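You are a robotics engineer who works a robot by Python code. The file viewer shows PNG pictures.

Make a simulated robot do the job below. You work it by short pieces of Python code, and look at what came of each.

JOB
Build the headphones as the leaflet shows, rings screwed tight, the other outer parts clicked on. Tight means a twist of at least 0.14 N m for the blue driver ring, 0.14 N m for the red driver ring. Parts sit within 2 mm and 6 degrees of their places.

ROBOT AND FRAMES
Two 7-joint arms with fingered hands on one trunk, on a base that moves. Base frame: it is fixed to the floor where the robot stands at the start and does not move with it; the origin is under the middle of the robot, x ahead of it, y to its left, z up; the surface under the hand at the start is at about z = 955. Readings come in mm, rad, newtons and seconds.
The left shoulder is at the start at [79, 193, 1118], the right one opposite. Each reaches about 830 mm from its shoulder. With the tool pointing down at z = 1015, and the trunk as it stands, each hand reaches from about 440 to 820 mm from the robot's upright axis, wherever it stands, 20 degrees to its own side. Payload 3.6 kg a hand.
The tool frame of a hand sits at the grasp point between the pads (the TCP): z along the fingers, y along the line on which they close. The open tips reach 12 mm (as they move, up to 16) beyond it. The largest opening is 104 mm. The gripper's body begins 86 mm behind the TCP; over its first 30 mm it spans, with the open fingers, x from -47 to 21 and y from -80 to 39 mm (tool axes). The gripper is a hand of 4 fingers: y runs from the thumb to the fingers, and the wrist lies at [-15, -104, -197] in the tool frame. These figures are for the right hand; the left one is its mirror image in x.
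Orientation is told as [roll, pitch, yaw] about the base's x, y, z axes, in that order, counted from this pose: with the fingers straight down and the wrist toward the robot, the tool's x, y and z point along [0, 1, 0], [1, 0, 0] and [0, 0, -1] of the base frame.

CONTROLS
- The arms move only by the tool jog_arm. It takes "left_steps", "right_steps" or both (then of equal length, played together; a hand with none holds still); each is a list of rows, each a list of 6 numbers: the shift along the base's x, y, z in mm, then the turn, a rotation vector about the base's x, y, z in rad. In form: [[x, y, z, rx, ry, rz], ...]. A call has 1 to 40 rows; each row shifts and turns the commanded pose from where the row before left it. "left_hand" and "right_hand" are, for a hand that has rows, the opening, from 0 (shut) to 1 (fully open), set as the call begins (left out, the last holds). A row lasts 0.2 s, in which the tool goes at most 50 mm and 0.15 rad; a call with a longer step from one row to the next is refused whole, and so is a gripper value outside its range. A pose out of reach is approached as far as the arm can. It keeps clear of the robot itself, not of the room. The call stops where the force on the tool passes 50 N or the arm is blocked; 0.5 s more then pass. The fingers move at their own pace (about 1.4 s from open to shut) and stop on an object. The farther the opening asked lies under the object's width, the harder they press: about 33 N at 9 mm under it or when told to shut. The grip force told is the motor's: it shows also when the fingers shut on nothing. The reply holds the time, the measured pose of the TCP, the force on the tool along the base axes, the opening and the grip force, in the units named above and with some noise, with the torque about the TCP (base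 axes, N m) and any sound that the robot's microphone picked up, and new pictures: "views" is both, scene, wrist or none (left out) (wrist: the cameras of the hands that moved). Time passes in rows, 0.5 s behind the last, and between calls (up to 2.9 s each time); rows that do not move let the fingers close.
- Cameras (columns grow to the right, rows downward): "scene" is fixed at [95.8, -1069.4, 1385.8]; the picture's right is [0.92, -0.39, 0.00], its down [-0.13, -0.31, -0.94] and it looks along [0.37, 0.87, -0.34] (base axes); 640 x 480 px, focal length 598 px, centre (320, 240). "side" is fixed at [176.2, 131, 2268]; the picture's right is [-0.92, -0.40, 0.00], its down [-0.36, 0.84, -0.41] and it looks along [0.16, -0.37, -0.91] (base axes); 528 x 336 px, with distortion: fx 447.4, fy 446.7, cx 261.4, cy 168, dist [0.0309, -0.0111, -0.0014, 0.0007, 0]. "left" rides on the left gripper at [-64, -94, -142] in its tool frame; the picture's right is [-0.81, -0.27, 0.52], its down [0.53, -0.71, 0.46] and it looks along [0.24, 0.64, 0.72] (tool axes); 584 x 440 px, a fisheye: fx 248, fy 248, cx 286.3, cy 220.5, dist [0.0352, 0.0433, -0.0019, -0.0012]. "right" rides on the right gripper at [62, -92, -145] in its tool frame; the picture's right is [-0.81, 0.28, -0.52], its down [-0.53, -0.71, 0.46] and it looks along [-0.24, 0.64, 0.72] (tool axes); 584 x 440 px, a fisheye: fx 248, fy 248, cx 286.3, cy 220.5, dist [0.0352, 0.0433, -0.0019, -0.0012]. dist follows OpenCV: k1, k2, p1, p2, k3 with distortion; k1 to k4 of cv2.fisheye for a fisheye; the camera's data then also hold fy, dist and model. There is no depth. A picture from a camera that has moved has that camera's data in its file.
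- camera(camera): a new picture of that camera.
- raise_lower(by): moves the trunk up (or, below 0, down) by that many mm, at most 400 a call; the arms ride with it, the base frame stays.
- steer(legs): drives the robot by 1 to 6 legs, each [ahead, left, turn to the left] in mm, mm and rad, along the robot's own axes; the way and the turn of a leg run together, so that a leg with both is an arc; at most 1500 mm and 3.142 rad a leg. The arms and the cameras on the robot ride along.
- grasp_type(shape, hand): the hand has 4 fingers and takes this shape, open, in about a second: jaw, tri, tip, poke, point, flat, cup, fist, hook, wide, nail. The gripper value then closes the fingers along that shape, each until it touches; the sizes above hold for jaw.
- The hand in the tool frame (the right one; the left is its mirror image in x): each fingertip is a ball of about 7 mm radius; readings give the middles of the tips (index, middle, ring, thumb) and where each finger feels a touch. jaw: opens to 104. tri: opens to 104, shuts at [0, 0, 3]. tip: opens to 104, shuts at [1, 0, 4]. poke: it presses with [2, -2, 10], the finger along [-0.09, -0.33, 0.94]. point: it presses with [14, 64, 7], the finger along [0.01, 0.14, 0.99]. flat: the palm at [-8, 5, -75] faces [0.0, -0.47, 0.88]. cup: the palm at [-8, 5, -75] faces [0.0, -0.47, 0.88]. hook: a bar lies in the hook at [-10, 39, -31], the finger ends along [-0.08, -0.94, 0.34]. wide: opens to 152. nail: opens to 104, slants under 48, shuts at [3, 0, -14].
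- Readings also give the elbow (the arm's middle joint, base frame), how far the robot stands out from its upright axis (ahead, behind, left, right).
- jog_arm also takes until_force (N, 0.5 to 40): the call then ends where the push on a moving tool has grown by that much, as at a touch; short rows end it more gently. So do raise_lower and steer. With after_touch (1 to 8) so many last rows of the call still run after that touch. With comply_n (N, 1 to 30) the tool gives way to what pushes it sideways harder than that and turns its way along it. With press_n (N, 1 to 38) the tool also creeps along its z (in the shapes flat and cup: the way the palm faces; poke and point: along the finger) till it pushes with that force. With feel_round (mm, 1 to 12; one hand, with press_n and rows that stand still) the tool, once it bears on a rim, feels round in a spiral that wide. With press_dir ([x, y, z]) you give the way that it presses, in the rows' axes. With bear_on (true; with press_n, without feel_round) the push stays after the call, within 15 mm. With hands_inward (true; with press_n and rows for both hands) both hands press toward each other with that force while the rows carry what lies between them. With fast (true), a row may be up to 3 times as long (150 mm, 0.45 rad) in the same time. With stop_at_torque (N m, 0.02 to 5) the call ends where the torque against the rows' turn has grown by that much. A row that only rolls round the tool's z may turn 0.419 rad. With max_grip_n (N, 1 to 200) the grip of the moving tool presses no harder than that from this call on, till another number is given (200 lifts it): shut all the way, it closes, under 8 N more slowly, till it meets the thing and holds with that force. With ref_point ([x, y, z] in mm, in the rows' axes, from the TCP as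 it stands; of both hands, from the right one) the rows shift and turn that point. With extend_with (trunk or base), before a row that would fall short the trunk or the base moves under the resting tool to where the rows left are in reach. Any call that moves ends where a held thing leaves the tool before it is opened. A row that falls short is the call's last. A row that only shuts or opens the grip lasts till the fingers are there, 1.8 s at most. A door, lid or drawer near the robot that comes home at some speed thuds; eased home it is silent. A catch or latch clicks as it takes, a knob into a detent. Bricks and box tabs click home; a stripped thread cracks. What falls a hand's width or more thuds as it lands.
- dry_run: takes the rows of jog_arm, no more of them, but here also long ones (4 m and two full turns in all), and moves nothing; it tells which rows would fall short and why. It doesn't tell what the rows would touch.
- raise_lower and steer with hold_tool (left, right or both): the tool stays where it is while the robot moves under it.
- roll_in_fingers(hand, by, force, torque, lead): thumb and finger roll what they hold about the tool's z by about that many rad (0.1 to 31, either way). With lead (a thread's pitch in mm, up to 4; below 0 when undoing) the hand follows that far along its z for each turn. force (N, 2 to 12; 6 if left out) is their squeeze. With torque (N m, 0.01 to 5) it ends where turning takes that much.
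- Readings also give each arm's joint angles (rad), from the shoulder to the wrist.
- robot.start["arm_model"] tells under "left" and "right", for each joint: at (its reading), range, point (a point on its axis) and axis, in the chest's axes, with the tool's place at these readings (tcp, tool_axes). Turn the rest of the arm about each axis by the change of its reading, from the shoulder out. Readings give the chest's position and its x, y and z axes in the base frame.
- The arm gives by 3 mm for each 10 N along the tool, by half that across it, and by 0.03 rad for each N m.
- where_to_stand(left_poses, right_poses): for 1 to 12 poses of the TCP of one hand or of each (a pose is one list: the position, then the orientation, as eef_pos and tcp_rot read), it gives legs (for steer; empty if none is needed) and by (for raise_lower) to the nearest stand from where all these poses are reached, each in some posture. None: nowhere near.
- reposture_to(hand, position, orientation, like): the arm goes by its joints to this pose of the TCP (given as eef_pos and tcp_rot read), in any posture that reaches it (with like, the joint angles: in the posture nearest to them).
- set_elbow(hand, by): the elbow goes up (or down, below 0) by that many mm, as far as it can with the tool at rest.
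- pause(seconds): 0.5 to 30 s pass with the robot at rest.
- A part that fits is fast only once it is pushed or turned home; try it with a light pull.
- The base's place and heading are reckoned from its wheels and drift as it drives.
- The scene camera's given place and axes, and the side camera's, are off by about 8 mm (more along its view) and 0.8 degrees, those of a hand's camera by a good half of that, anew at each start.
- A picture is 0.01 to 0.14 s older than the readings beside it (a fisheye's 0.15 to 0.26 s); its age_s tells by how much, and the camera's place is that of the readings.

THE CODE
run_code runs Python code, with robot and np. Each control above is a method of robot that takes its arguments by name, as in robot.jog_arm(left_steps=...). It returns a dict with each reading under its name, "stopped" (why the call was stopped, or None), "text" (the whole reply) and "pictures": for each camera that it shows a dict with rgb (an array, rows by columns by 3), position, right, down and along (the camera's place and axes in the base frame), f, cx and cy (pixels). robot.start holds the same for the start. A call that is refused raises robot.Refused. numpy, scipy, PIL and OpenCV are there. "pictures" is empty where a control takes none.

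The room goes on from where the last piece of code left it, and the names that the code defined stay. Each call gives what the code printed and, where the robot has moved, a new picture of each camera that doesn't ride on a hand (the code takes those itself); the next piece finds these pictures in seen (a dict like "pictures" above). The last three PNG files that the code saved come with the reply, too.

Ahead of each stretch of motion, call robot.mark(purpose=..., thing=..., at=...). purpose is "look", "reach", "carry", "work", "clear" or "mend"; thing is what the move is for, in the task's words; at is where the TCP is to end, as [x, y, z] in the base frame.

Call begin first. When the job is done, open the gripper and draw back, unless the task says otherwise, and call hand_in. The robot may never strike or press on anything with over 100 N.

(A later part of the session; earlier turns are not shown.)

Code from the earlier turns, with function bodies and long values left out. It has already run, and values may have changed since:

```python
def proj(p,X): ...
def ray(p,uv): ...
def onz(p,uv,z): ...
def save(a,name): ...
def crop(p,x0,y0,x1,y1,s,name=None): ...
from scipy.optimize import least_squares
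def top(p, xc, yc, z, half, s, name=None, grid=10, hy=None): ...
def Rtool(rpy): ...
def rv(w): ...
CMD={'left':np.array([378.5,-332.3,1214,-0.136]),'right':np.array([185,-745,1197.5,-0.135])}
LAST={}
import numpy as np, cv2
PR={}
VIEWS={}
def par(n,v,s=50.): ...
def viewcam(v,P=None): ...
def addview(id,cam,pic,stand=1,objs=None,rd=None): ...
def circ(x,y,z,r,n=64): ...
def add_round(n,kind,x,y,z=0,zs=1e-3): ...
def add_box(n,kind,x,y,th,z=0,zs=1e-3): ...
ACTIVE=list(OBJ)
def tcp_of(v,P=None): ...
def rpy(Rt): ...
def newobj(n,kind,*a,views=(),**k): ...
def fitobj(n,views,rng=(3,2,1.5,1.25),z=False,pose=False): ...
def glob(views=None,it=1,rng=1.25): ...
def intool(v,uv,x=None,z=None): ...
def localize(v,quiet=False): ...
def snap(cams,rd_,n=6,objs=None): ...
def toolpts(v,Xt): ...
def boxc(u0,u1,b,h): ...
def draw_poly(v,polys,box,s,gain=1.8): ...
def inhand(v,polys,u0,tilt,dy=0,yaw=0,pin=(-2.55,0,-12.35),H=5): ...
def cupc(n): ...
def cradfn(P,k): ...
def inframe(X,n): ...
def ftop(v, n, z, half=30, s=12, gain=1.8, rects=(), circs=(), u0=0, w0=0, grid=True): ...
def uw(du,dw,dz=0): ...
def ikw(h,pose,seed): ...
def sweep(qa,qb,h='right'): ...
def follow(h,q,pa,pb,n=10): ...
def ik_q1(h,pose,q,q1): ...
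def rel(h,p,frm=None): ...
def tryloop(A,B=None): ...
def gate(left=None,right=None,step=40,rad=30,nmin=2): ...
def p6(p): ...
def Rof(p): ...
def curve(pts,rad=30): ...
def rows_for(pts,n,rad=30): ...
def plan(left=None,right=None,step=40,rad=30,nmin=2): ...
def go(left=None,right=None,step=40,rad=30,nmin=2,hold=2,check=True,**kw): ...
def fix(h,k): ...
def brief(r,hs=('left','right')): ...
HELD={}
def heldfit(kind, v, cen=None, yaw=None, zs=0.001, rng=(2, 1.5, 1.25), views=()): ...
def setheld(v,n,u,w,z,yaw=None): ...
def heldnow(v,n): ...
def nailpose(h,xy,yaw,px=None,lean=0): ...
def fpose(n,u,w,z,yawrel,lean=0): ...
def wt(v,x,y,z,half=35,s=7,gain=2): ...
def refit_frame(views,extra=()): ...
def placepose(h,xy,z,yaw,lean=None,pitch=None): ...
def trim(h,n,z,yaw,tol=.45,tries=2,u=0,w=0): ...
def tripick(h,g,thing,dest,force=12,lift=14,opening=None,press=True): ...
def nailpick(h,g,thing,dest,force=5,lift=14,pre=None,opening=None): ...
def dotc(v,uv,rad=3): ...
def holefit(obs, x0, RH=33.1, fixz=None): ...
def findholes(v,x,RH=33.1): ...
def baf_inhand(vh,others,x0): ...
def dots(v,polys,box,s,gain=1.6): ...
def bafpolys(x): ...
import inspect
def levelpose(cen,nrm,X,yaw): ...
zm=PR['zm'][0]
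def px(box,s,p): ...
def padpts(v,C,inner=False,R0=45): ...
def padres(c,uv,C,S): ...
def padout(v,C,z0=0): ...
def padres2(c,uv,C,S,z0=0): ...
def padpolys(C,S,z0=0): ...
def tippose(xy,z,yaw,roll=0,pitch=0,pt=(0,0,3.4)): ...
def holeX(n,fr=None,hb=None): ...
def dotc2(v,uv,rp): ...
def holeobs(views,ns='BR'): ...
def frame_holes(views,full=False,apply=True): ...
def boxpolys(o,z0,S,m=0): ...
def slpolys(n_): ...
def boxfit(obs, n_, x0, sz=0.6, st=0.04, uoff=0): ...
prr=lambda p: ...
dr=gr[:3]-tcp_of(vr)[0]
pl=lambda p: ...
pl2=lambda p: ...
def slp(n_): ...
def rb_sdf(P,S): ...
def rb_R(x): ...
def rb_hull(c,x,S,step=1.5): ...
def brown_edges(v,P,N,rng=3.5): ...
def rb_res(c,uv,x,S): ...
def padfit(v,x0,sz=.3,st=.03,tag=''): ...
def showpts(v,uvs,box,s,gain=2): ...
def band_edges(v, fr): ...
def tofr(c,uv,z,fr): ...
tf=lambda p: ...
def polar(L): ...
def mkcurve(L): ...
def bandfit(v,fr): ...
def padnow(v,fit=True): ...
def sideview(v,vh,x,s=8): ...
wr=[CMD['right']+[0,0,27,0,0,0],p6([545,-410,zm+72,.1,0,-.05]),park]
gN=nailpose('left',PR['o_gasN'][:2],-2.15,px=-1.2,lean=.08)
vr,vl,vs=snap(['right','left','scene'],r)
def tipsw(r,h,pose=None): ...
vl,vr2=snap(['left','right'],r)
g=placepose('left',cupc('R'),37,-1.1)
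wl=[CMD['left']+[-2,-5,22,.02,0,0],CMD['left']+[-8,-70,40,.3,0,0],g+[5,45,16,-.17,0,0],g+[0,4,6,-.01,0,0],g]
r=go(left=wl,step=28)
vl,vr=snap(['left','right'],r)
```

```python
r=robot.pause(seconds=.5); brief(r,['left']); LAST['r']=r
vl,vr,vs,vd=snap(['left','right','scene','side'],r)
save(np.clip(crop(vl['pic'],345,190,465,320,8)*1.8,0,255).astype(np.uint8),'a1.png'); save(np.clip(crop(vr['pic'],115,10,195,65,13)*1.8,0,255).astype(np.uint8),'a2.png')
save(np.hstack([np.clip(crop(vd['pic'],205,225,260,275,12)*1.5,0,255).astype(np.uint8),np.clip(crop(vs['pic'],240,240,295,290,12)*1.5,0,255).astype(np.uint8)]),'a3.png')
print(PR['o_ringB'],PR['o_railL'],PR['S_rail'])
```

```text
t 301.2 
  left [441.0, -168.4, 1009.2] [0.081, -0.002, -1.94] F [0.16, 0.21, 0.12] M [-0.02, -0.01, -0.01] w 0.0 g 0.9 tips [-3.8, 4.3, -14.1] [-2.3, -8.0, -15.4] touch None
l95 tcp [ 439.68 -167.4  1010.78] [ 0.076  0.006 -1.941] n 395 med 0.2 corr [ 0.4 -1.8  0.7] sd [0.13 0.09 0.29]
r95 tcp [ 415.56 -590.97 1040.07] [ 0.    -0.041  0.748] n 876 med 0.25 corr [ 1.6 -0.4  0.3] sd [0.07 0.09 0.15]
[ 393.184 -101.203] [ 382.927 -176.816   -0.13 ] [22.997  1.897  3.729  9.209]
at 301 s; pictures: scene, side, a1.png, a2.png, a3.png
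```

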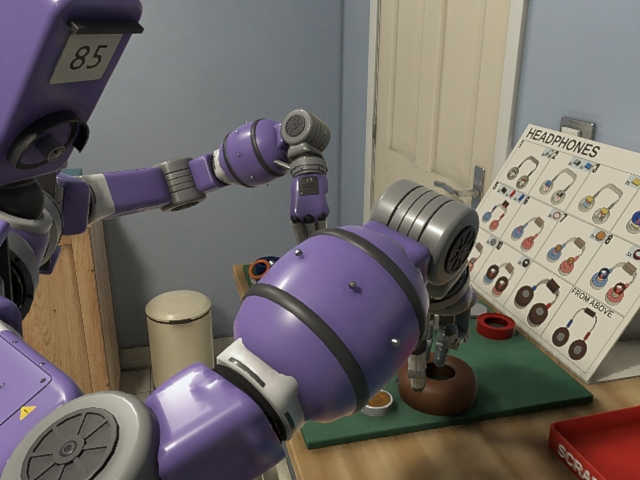

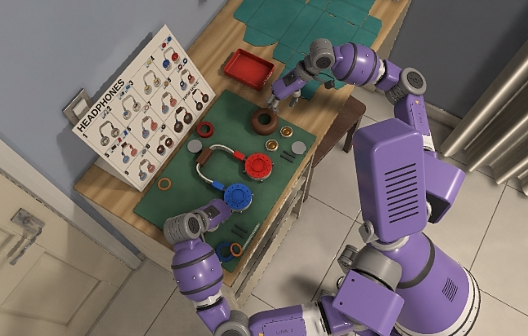

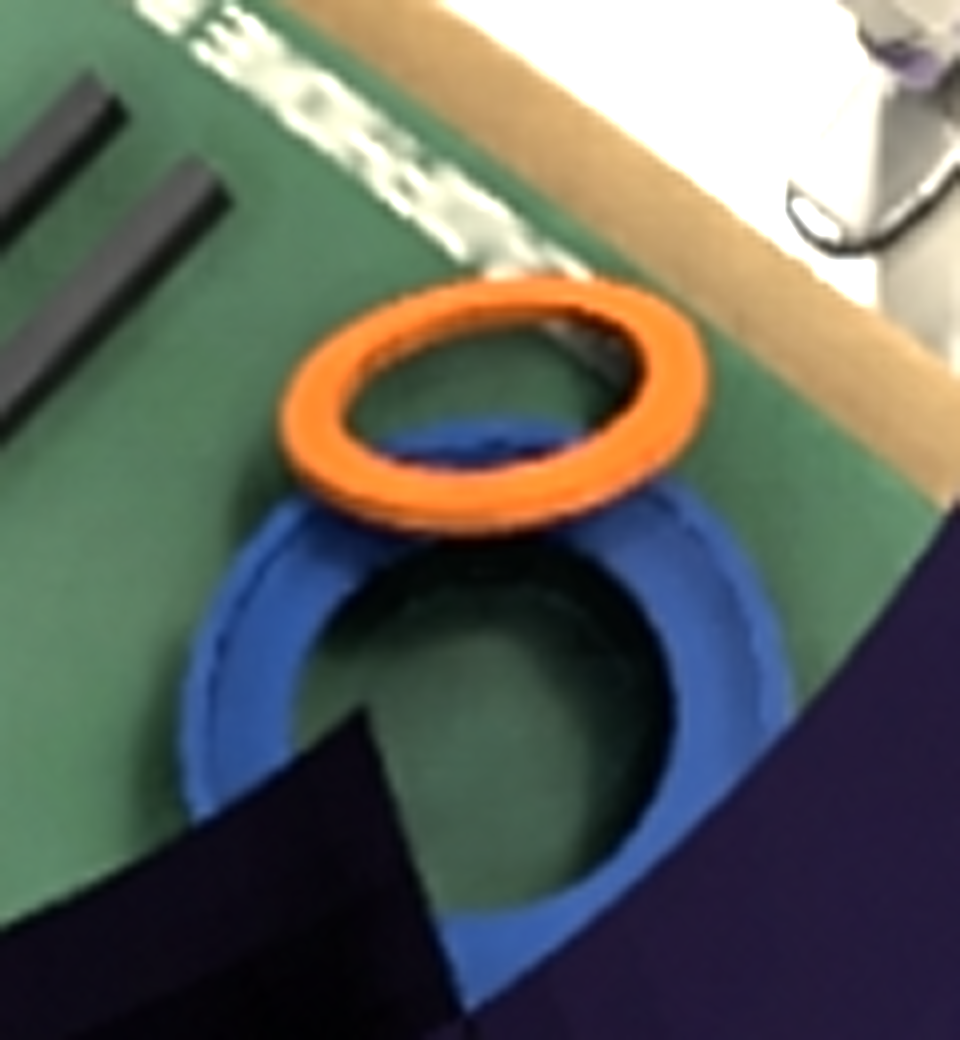

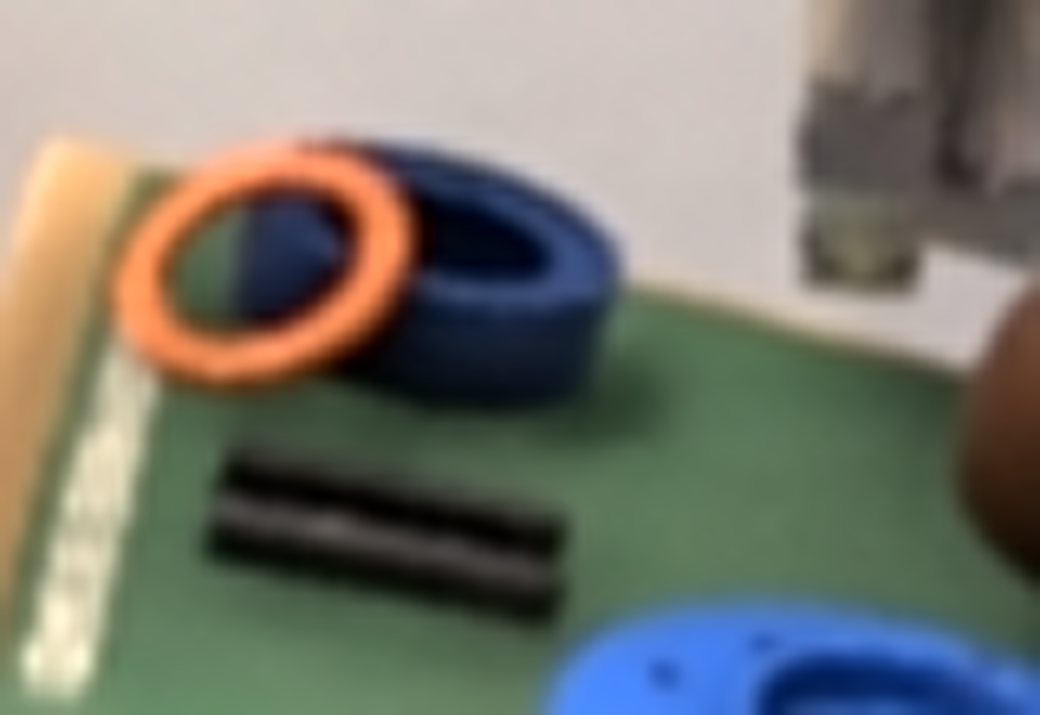

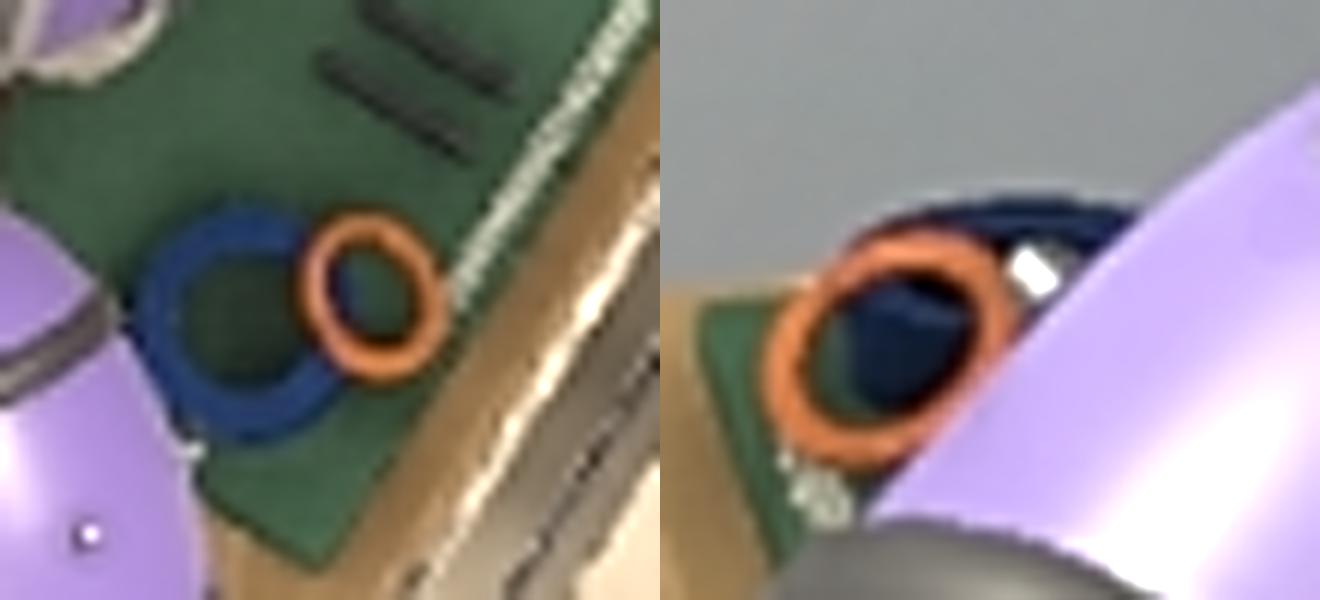

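```python
from skimage import measure as _m
```

```text
Traceback (most recent call last):
  File "code143", line 1, in <module>
    from skimage import measure as _m
ModuleNotFoundError: No module named 'skimage'
at 301 s; pictures: none, as the robot has not moved
```

```python
def orange_pts(v,uc,rad,up=6):
    x0,y0=max(0,int(uc[0]-rad)),max(0,int(uc[1]-rad)); im=v['pic']['rgb'][y0:int(uc[1]+rad),x0:int(uc[0]+rad)].astype(np.float32)
    big=cv2.resize(im,None,fx=up,fy=up,interpolation=cv2.INTER_CUBIC); R_,G_,B_=big[...,0],big[...,1],big[...,2]
    f=(R_-B_); org=(R_>1.45*G_)&(G_>1.35*B_)&(R_<3.2*G_)&(R_>40)
    if org.sum()<50: return np.zeros((0,2))
    lvl=np.percentile(f[org],60); m=((f>.42*lvl)&(R_>1.12*G_)&(R_<3.6*G_)&(G_>1.1*B_)).astype(np.uint8)
    n_,lab=cv2.connectedComponents(m); keep=[k for k in range(1,n_) if (org&(lab==k)).sum()>30*up]; m=np.isin(lab,keep).astype(np.uint8)
    cs,_=cv2.findContours(m,cv2.RETR_LIST,cv2.CHAIN_APPROX_NONE); P=np.vstack([c[::up,0] for c in cs if len(c)>4*up]).astype(float)
    return (P+.5)/up-.5+[x0,y0]
def tube_sdf(P,S):
    Ro,Ri,h,rho=S; q=np.stack([abs(np.hypot(P[...,0],P[...,1])-(Ro+Ri)/2)-(Ro-Ri)/2+rho,abs(P[...,2]-h/2)-h/2+rho],-1)
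    return np.linalg.norm(np.clip(q,0,None),axis=-1)+np.minimum(q.max(-1),0)-rho
def tube_res(c,D,x,S):
    o=c['position']; C=np.r_[x[:2],zm+x[2]]; R_=rv([x[3],x[4],0]); t=((C-o)@D.T)[:,None]+np.linspace(-28,28,141)
    return tube_sdf((o+t[...,None]*D[:,None]-C)@R_,S).min(1)
SG=np.array([20.35,14.4,3.8,.5])
def gasfit(views,x0,sz=10,st=1,S=SG,ptsfn=None,cut=1.2):
    x=np.array(x0,float); ob=[]
    for v in views:
        c=viewcam(v); C=np.r_[x[:2],zm+x[2]]; uc=proj(c,C); uv=(ptsfn or orange_pts)(v,uc,(S[0]+9)*c['f']/np.linalg.norm(C-c['position'])*1.25)
        if len(uv): ob.append((v,c,uv,np.array([ray(c,q) for q in uv]),np.linalg.norm(C-c['position'])/c['f']))
    ms=[np.ones(len(o[2]),bool) for o in ob]
    for it in range(3):
        f=lambda p:np.r_[np.concatenate([tube_res(c,D[m],p,S)/(.3*sc) for (v,c,uv,D,sc),m in zip(ob,ms)]),(p[2]-x0[2])/sz,(p[3:]-x0[3:])/st]
        s=least_squares(f,x,loss='cauchy' if it else 'soft_l1',x_scale=[1,1,1,.05,.05]); x=s.x
        ms=[abs(tube_res(c,D,x,S))<cut*max(1,sc) for v,c,uv,D,sc in ob]
    print('ring',x.round(3),'sd',np.sqrt(np.diag(np.linalg.inv(s.jac.T@s.jac))).round(3),[(o[0]['id'],int(m.sum()),len(m)) for o,m in zip(ob,ms)]); return x,[o[2][m] for o,m in zip(ob,ms)]
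def tubepolys(x,S=SG): return [np.r_[x[:2],zm+x[2]]+circ(0,0,z_,R_,48)[0]@rv([x[3],x[4],0]).T for R_ in S[:2] for z_ in(0,S[2])]
c=viewcam(vl); X0=onz(c,px((345,190),8,(495,400)),zm+12); print(X0)
xg,uvs=gasfit([vl,vr,vs,vd],np.r_[X0[:2],11,.4,-.5])
nG=rv([xg[3],xg[4],0])[:,2]; print('normal',nG,'tilt',np.arccos(nG[2]),'down dir',np.arctan2(nG[1],nG[0]))
save(dots(vl,tubepolys(xg),(365,205,450,280),11),'a1.png'); save(dots(vr,tubepolys(xg),(115,10,175,55),16),'a2.png')
print(PR['mat'] if 'mat' in PR else [k for k in PR if 'mat' in k])
top(viewcam(vl),385,-135,zm,65,7,'a3.png')
```

```text
[ 367.879 -119.482  979.319]
ring [ 368.333 -119.23    11.223    0.391   -0.538] sd [0.053 0.052 0.095 0.003 0.004] [('l95', 204, 211), ('r95', 91, 142), ('s95', 97, 97), ('d95', 61, 61)]
normal [-0.499 -0.363  0.787] tilt 0.6648978243467882 down dir -2.512840362079554
[ 497.735 -337.498   -0.134  180.461  260.371]
at 301 s; pictures: a1.png, a2.png, a3.png
```

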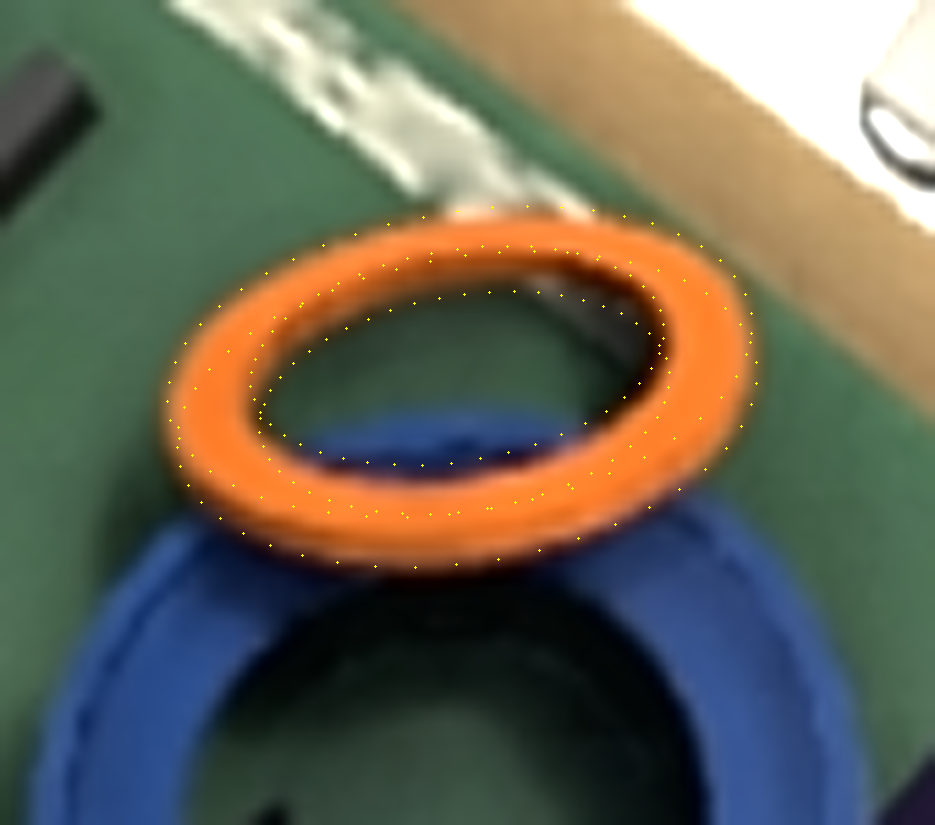

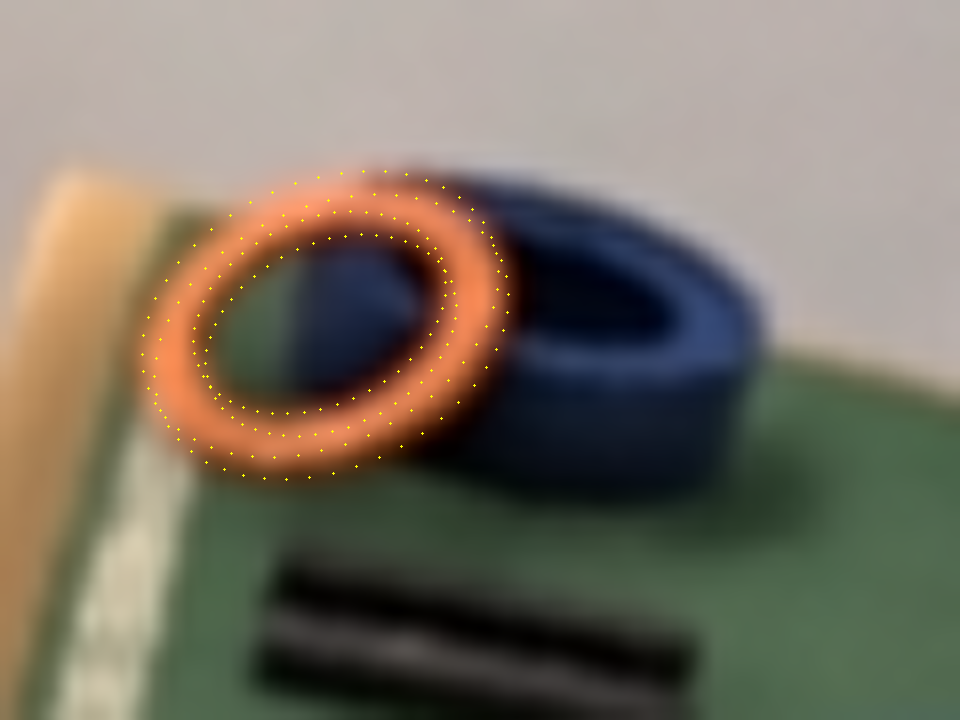

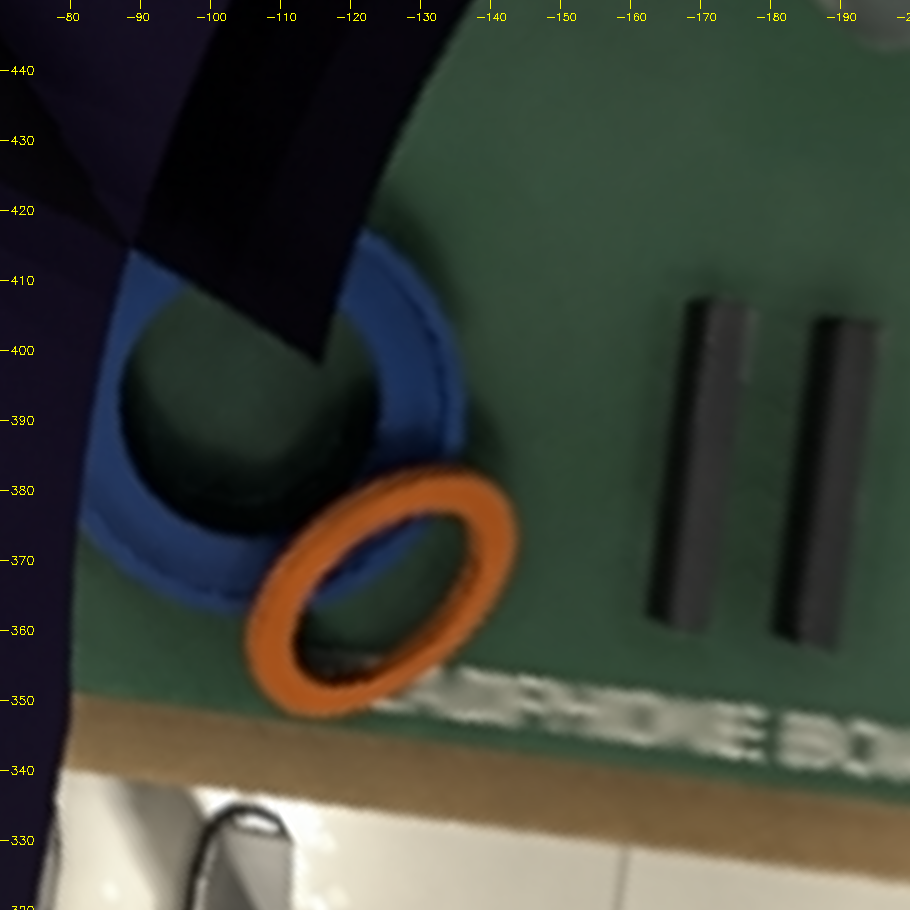

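```python
fitobj('ringB',[vl,vr,VIEWS['r85']]); oRB=PR['o_ringB'][:2].copy()
fix('left',vl); CMD['left'][4:]=[.08,0]
g=p6([0,0,0,-1.2]); R_=Rof(g); g[:3]=np.r_[oRB,zm+12.5]+R_@[3,-6,0]-R_@[-.6,32,-12.7]; print(g)
wl=[g+[8,-8,38,-.12,.02,0],g+[0,0,24,0,0,0]]
dr=uw(37,0,0)
print(gate(left=wl+[g,g+dr],step=22))
robot.mark(purpose="mend",thing="gasket",at=[float(x) for x in g[:3]])
r=go(left=wl,step=24,left_hand=.48)
ACTIVE.remove('ringB')
vl,=snap(['left'],r); fix('left',vl); print(g[:3]-CMD['left'][:3])
crop(vl['pic'],0,0,584,440,2,'a_left.png')
```

```text
Traceback (most recent call last):
  File "code145", line 1, in <module>
    fitobj('ringB',[vl,vr,VIEWS['r85']]); oRB=PR['o_ringB'][:2].copy()
    ~~~~~~^^^^^^^^^^^^^^^^^^^^^^^^^^^^^^
  File "code30", line 9, in fitobj
    s_=solve(['o_'+n]+(['z_'+n] if z else [])+(['n_'+v['id'] for v in views if v['cam'] in('left','right')] if pose else []),views,3,c0=.4 if g<2 else .9)
IndexError: only integers, slices (`:`), ellipsis (`...`), numpy.newaxis (`None`) and integer or boolean arrays are valid indices
at 301 s; pictures: none, as the robot has not moved
```

```python
oRB=np.array([393.184,-101.203]); PR['o_ringB']=oRB.copy()
def ringpolys(C,z0=0): return [circ(*C,zm+z0+z_,R_,60)[0] for R_,z_ in((27.1,16.15),(27.1,0),(17,14.4))]
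save(dots(vl,ringpolys(oRB),(355,205,455,320),8),'a1.png')
fix('left',vl); CMD['left'][4:]=[.08,0]
g=p6([0,0,0,-1.2]); R_=Rof(g); g[:3]=np.r_[oRB,zm+12.5]+R_@[3,-6,0]-R_@[-.6,32,-12.7]; print(g)
wl=[g+[8,-8,38,-.12,.02,0],g+[0,0,24,0,0,0]]
dr=uw(37,0,0)
print(gate(left=wl+[g,g+dr],step=22))
robot.mark(purpose="mend",thing="gasket",at=[float(x) for x in g[:3]])
r=go(left=wl,step=24,left_hand=.48)
if 'ringB' in ACTIVE: ACTIVE.remove('ringB')
vl,=snap(['left'],r); fix('left',vl); print(g[:3]-CMD['left'][:3])
crop(vl['pic'],0,0,584,440,2,'a_left.png')
```

```text
[382.77  -64.481 967.119  -1.2     0.      0.   ]
True
t 304.9 
  left [385.1, -62.4, 989.1] [0.002, 0.002, -1.199] F [-0.12, 0.13, 0.4] M [0.02, -0.01, 0.0] w 49.6 g 0.1 tips [-1.0, 32.0, -12.7] [0.2, -32.8, -14.4] touch None
Traceback (most recent call last):
  File "code146", line 12, in <module>
    vl,=snap(['left'],r); fix('left',vl); print(g[:3]-CMD['left'][:3])
        ~~~~^^^^^^^^^^^^
  File "code34", line 21, in snap
    v=addview({'left':'l','right':'r','scene':'s','side':'d'}[c]+str(NV[0]),c,grab(c,n),rd=rd_,objs=objs); mkmask(v,rd_); out.append(v)
IndexError: only integers, slices (`:`), ellipsis (`...`), numpy.newaxis (`None`) and integer or boolean arrays are valid indices
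at 305 s; pictures: scene, side, a1.png
```

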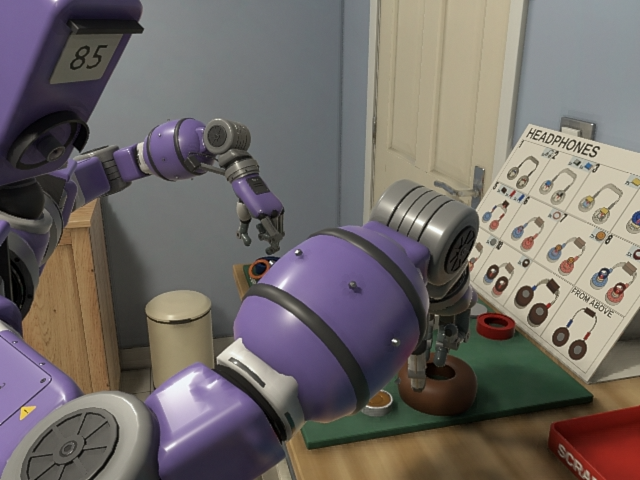

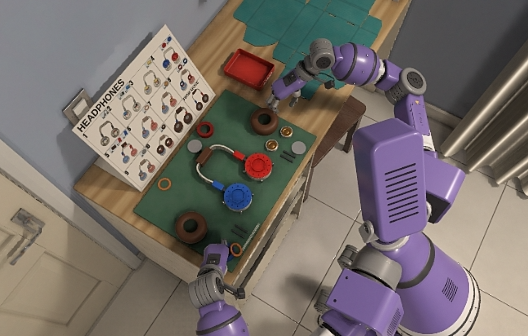

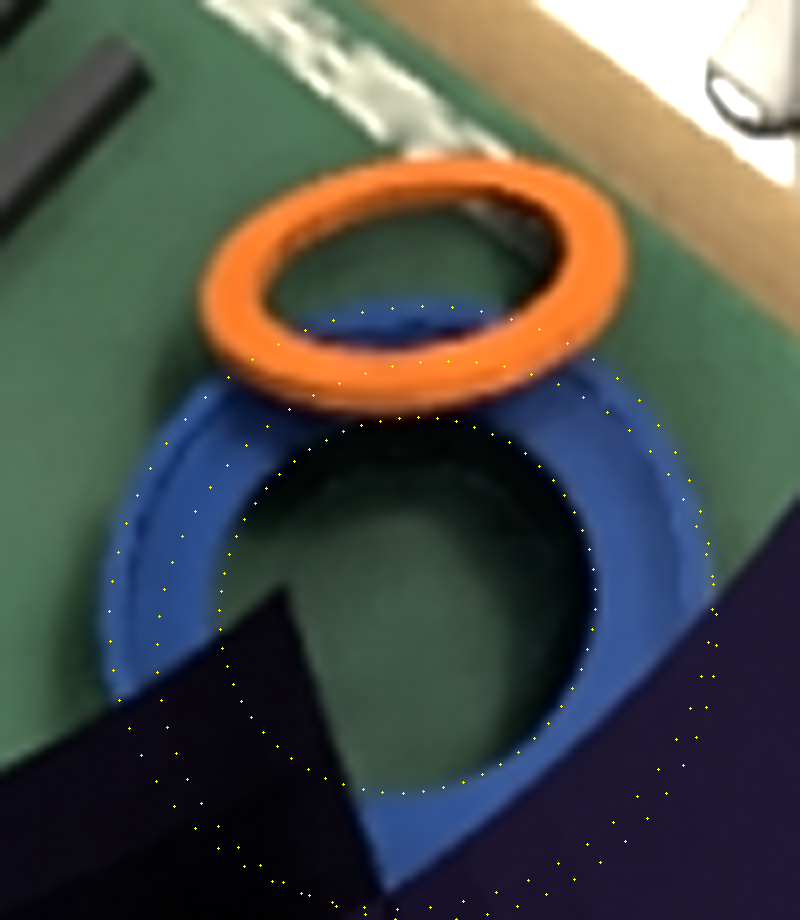

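```python
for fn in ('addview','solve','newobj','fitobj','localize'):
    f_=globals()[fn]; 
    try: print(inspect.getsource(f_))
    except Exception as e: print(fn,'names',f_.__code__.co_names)
import types
mine={'SG','TO','TI','NO','NI','CO','CI','OB','SP','A','Bw','Hh','O','I','V','W_','X0','DATA','EAR','CE','HB','H0','PADR'}
for k,f_ in list(globals().items()):
    if isinstance(f_,types.FunctionType) and int(''.join(ch for ch in f_.__code__.co_filename if ch.isdigit()) or 0)<88 and f_.__code__.co_filename.startswith('code'):
        names=set(f_.__code__.co_names)
        for cst in f_.__code__.co_consts:
            if isinstance(cst,types.CodeType): names|=set(cst.co_names)
        if names&mine: print(k,f_.__code__.co_filename,names&mine)
```

```text
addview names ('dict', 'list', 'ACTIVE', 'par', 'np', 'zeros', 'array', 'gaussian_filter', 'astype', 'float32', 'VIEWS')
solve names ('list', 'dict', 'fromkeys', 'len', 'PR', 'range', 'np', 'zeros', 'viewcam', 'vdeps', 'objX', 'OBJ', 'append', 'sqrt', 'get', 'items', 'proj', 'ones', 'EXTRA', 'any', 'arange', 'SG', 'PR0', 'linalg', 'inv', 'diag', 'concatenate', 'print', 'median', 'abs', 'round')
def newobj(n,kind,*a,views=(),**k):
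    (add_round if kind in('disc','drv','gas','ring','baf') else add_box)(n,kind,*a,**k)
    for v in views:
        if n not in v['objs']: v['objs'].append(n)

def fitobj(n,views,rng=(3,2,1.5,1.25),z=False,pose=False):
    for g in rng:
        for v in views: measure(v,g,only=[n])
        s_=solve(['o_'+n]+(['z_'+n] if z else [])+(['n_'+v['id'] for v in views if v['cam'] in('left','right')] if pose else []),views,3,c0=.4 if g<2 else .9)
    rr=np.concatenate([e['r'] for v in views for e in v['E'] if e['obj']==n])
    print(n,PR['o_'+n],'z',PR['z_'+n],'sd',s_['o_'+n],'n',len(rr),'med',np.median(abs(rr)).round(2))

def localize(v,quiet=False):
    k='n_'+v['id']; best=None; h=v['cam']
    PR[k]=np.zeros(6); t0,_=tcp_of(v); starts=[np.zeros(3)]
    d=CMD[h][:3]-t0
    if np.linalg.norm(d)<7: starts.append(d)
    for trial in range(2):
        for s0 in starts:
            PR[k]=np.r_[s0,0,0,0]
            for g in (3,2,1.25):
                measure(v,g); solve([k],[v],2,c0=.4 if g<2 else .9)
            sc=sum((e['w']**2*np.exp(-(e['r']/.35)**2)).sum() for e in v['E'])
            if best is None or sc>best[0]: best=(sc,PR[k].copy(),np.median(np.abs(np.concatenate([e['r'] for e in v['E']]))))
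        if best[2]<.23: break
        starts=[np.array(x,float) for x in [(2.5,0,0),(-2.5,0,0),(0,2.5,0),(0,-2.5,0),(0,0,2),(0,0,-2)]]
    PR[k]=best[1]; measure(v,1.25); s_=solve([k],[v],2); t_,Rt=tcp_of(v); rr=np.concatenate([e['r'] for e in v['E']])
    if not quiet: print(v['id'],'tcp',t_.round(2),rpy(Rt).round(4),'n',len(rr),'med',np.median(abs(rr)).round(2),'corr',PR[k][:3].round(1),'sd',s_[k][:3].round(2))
at 305 s; pictures: none, as the robot has not moved
```

```python
SGAS=np.array([20.35,14.4,3.8,.5])
import dis
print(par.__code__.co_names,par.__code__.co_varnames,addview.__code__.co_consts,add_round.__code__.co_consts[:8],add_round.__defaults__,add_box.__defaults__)
SG={}
for k,v_ in PR.items():
    n_=len(v_)
    SG[k]=np.array([1.,1,1,.003,.003,.003]) if k.startswith('n_') else np.array([50.,50,1][:n_]) if k.startswith('o_') or k=='frame' else np.full(n_,1e-3)
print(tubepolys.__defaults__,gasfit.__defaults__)
vl,=snap(['left'],r); print(SG['n_'+vl['id']])
for k in SG:
    if k.startswith('n_'): SG[k]=SG['n_'+vl['id']].copy()
fix('left',vl); print(g[:3]-CMD['left'][:3])
crop(vl['pic'],0,0,584,440,2,'a_left.png')
```

```text
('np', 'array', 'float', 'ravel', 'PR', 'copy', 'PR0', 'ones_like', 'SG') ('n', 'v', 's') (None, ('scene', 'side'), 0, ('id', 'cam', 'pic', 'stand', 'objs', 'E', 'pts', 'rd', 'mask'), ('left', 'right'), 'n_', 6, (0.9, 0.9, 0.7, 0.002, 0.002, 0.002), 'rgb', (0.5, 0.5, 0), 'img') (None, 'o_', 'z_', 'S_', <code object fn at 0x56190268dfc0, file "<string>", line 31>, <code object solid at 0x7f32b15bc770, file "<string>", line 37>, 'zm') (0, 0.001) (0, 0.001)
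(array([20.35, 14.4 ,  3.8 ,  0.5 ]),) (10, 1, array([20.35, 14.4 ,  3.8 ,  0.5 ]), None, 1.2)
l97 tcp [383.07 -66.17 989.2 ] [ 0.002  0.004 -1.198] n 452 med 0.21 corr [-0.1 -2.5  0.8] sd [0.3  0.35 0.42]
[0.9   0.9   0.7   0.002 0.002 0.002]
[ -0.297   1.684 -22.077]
at 305 s; pictures: a_left.png
```

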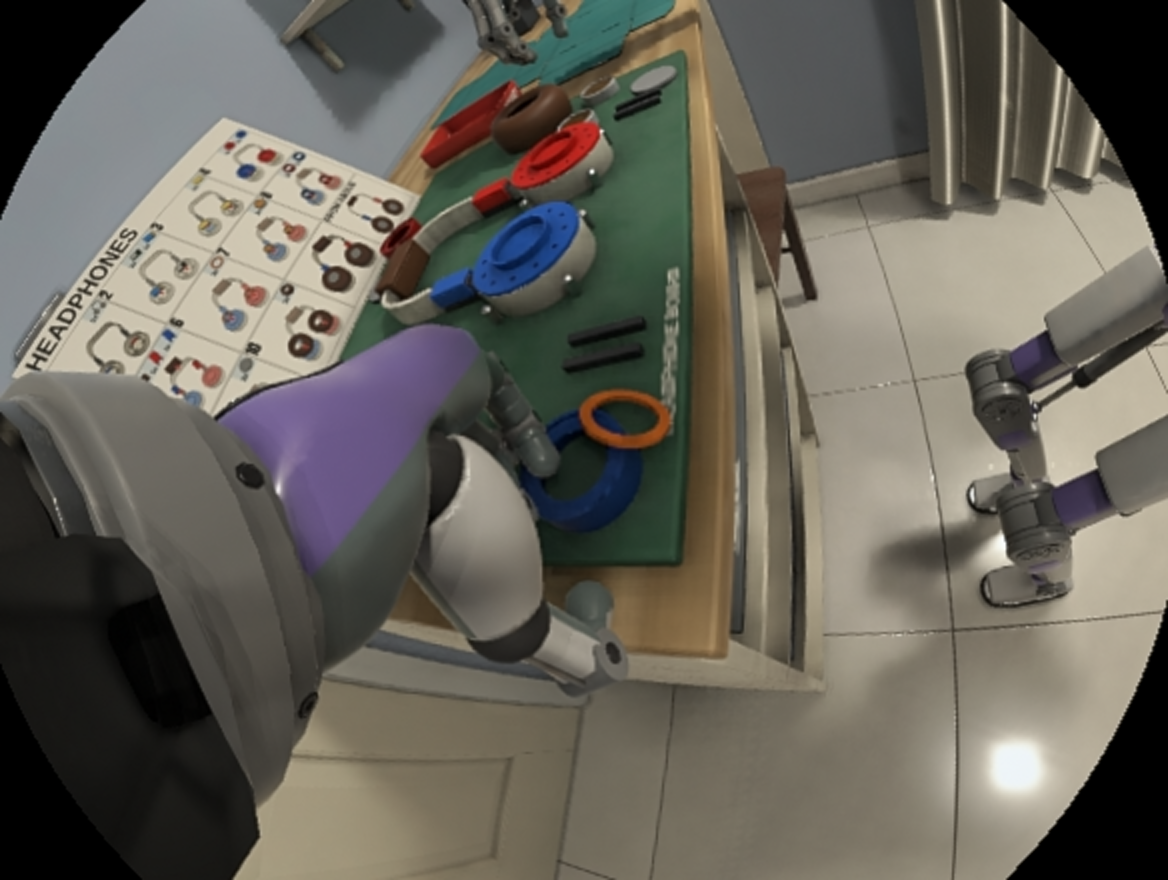

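```python
CMD['left'][:3]+=[0,.8,0]
r=go(left=[g],step=8,hold=0,until_force=3)
if not r['stopped']:
    robot.mark(purpose="mend",thing="blue ring",at=[float(x) for x in (g+dr)[:3]])
    r=go(left=[g+dr],step=7,hold=2,until_force=5)
vl,vr,vs=snap(['left','right','scene'],r)
save(np.clip(crop(vl['pic'],230,160,390,310,6)*1.8,0,255).astype(np.uint8),'a1.png'); save(np.clip(crop(vr['pic'],115,0,215,65,10)*1.8,0,255).astype(np.uint8),'a2.png')
```

```text
t 306.2 
  left [382.8, -63.3, 966.9] [0.002, 0.002, -1.201] F [-0.1, 0.7, 0.6] M [0.03, -0.01, -0.01] w 49.6 g 0.0 tips [-1.0, 32.0, -12.7] [0.2, -32.8, -14.4] touch None
t 308.5 
  left [419.1, -67.9, 968.7] [0.002, 0.002, -1.201] F [-0.32, 0.16, 0.77] M [-0.02, 0.0, -0.04] w 49.6 g 0.0 tips [-1.0, 32.0, -12.7] [0.2, -32.8, -14.4] touch [[2.1, 49.7, -14.0], None, None, None]
l98 tcp [416.79 -69.83 968.63] [ 0.001  0.005 -1.199] n 454 med 0.21 corr [-1.9 -2.2 -0.3] sd [0.23 0.37 0.39]
r98 tcp [ 415.41 -590.85 1040.09] [-0.    -0.042  0.748] n 765 med 0.22 corr [ 1.5 -0.3  0.3] sd [0.07 0.09 0.15]
at 309 s; pictures: scene, side, a1.png, a2.png
```

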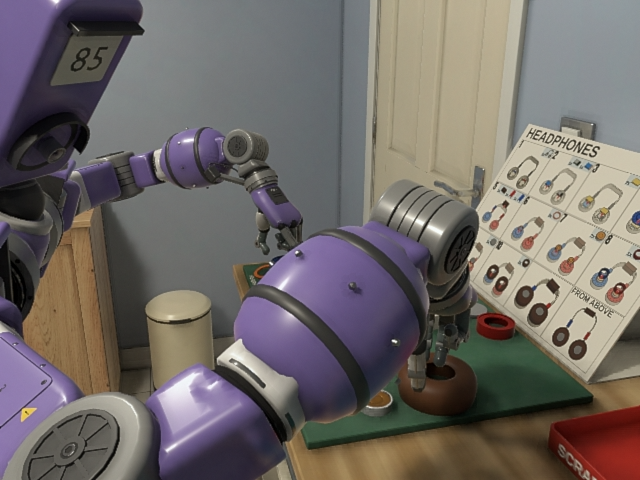

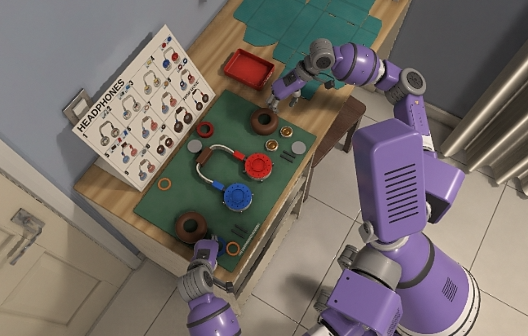

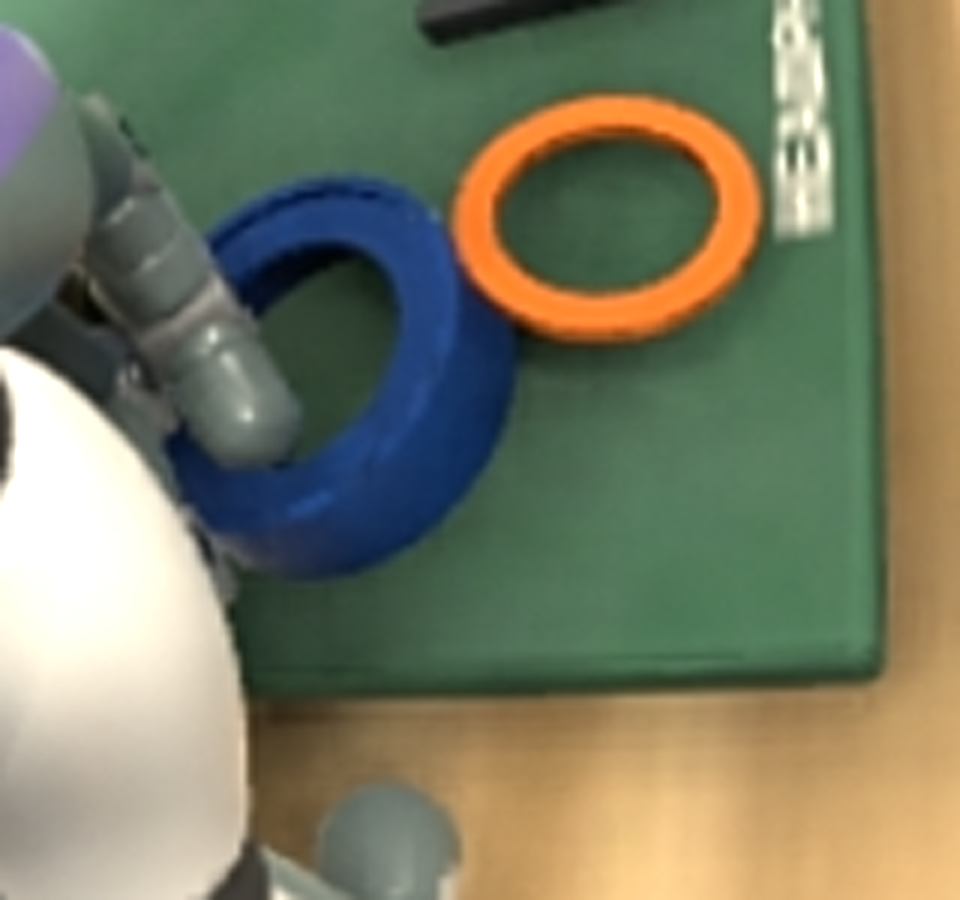

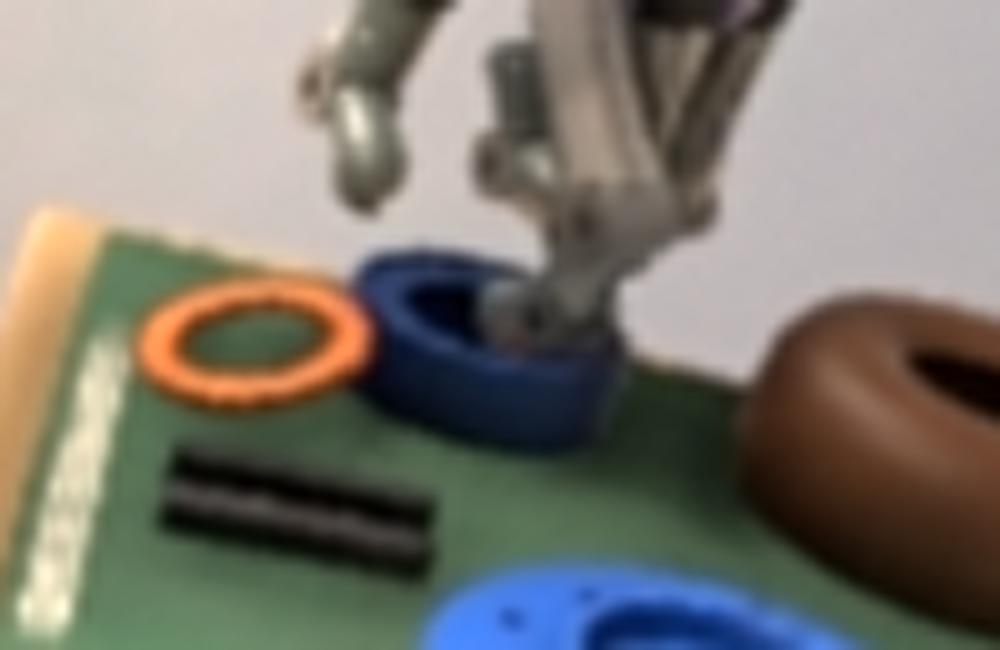

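```python
g2=CMD['left']+[10,2.5,0,0,0,0]
r=go(left=[g2],step=6,hold=2,until_force=5)
vl,vr,vs,vd=snap(['left','right','scene','side'],r)
xg,uvs=gasfit([vl,vr,vd],np.r_[374,-117,1,0,0])
save(dots(vl,tubepolys(xg),(230,160,390,310),6),'a1.png'); save(np.clip(crop(vr['pic'],115,0,215,65,10)*1.8,0,255).astype(np.uint8),'a2.png')
```

```text
t 309.7 
  left [429.9, -64.9, 968.2] [0.001, 0.002, -1.199] F [0.04, -0.1, -0.06] M [-0.01, 0.0, 0.01] w 49.6 g 0.0 tips [-1.0, 32.0, -12.7] [0.2, -32.8, -14.4] touch None
l99 tcp [427.46 -67.32 968.29] [-0.     0.006 -1.198] n 462 med 0.23 corr [ 0.1 -1.9  0.7] sd [0.22 0.37 0.38]
r99 tcp [ 415.65 -590.96 1039.98] [-0.    -0.042  0.748] n 772 med 0.22 corr [ 1.7 -0.4  0.1] sd [0.07 0.09 0.15]
ring [ 378.282 -120.261   -0.504    0.007    0.   ] sd [0.054 0.087 0.103 0.004 0.005] [('l99', 220, 223), ('r99', 80, 80), ('d99', 67, 68)]
at 310 s; pictures: scene, side, a1.png, a2.png
```

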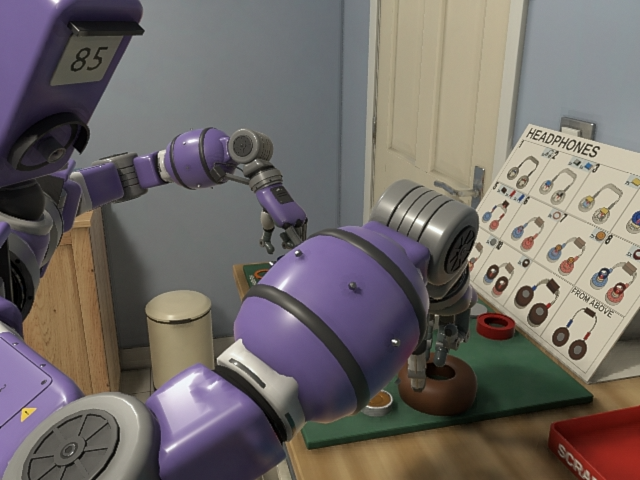

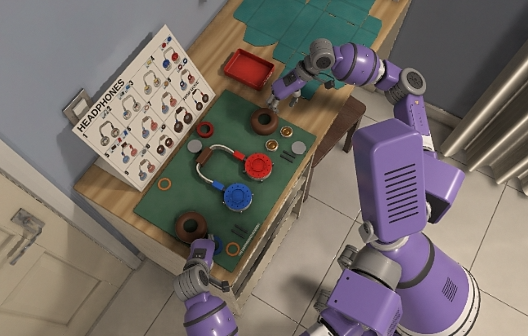

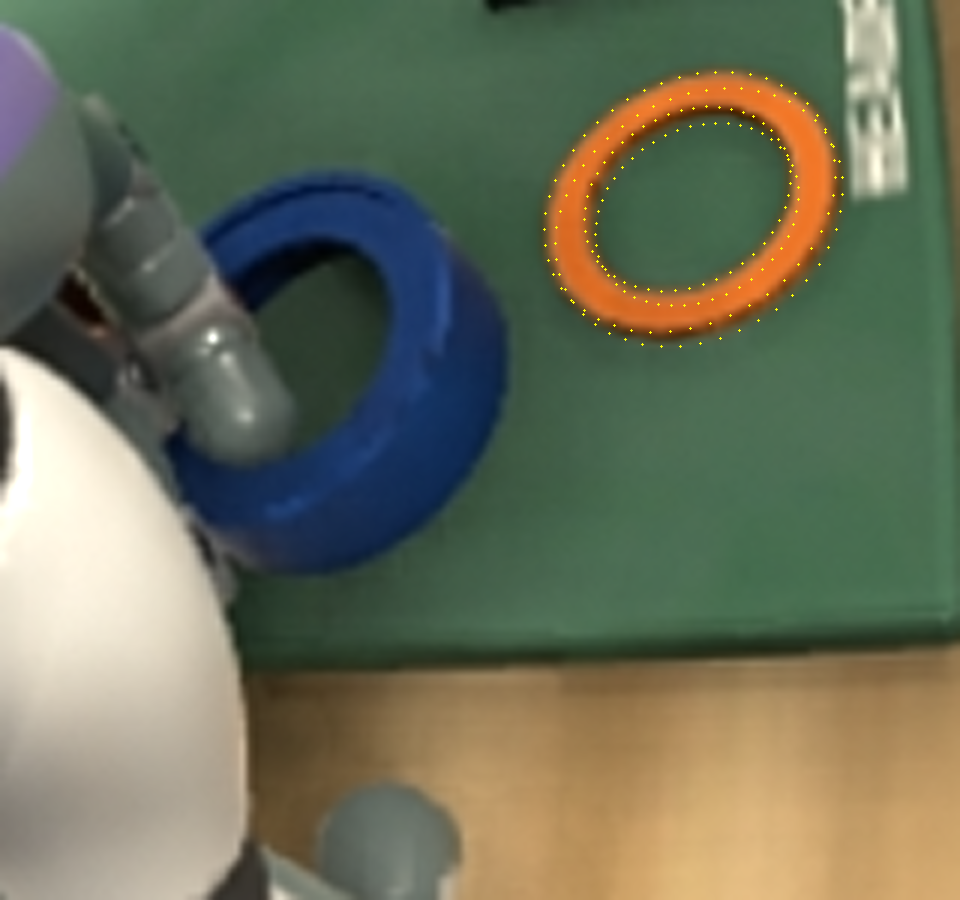

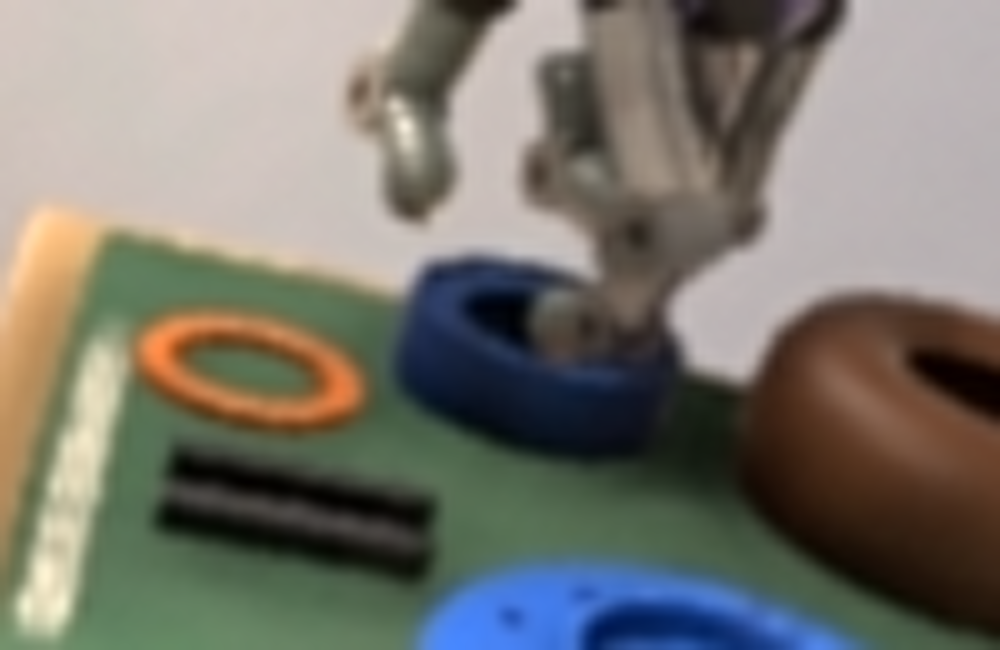

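```python
xg,_=gasfit([vl,vr,vd],np.r_[xg[:2],0,0,0],sz=.01,st=.001)
def wallpose(C,yaw,px=-2.8):
    g=nailpose('left',np.array(C[:2])-17.4*np.array([np.cos(yaw),np.sin(yaw)]),yaw,px=px); g[2]-=.5; return g
gN=wallpose(xg,-1.2); print(gN)
fix('left',vl)
robot.mark(purpose="mend",thing="gasket",at=[float(x) for x in gN[:3]])
r=go(left=[CMD['left']+[-3,0,14,0,0,0]],step=12,hold=0)
r=go(left=[CMD['left']+[-28,-18,6,0,0,0],gN+[1,1,18,0,0,0],gN+[0,0,7,0,0,0]],step=18,left_hand=.16,max_grip_n=10)
vl,=snap(['left'],r); fix('left',vl); x2,_=gasfit([vl],xg,sz=.01,st=.001)
t_,Rt=tcp_of(vl); print('gasket centre in tool',Rt.T@(np.r_[x2[:2],zm]-t_))
save(dots(vl,tubepolys(x2),(245,200,365,320),8),'a1.png')
```

```text
ring [ 378.358 -120.481   -0.002    0.047    0.   ] sd [0.065 0.057 0.011 0.004 0.001] [('l99', 223, 223), ('r99', 80, 80), ('d99', 67, 68)]
[ 374.663 -103.249  959.919   -1.2      0.       0.   ]
t 310.4 
  left [427.4, -64.3, 981.7] [0.004, 0.002, -1.199] F [-0.1, 0.7, -0.7] M [0.0, -0.01, 0.0] w 49.6 g 0.1 tips [-1.0, 32.0, -12.7] [0.2, -32.8, -14.4] touch None
t 312.2 
  left [377.4, -99.6, 966.5] [0.002, 0.002, -1.199] F [0.13, 0.18, -0.31] M [0.0, 0.0, -0.03] w 16.2 g 0.0 tips [-2.2, 16.4, -13.4] [-3.1, -15.7, -14.3] touch None
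l100 tcp [ 374.97 -102.41  966.44] [ 0.002  0.005 -1.199] n 440 med 0.22 corr [-0.7 -2.  -0.6] sd [0.29 0.32 0.39]
ring [ 378.166 -120.652   -0.002    0.047    0.   ] sd [0.061 0.06  0.01  0.001 0.001] [('l100', 162, 190)]
gasket centre in tool [-3.642 18.151 -0.977]
at 312 s; pictures: scene, side, a1.png
```

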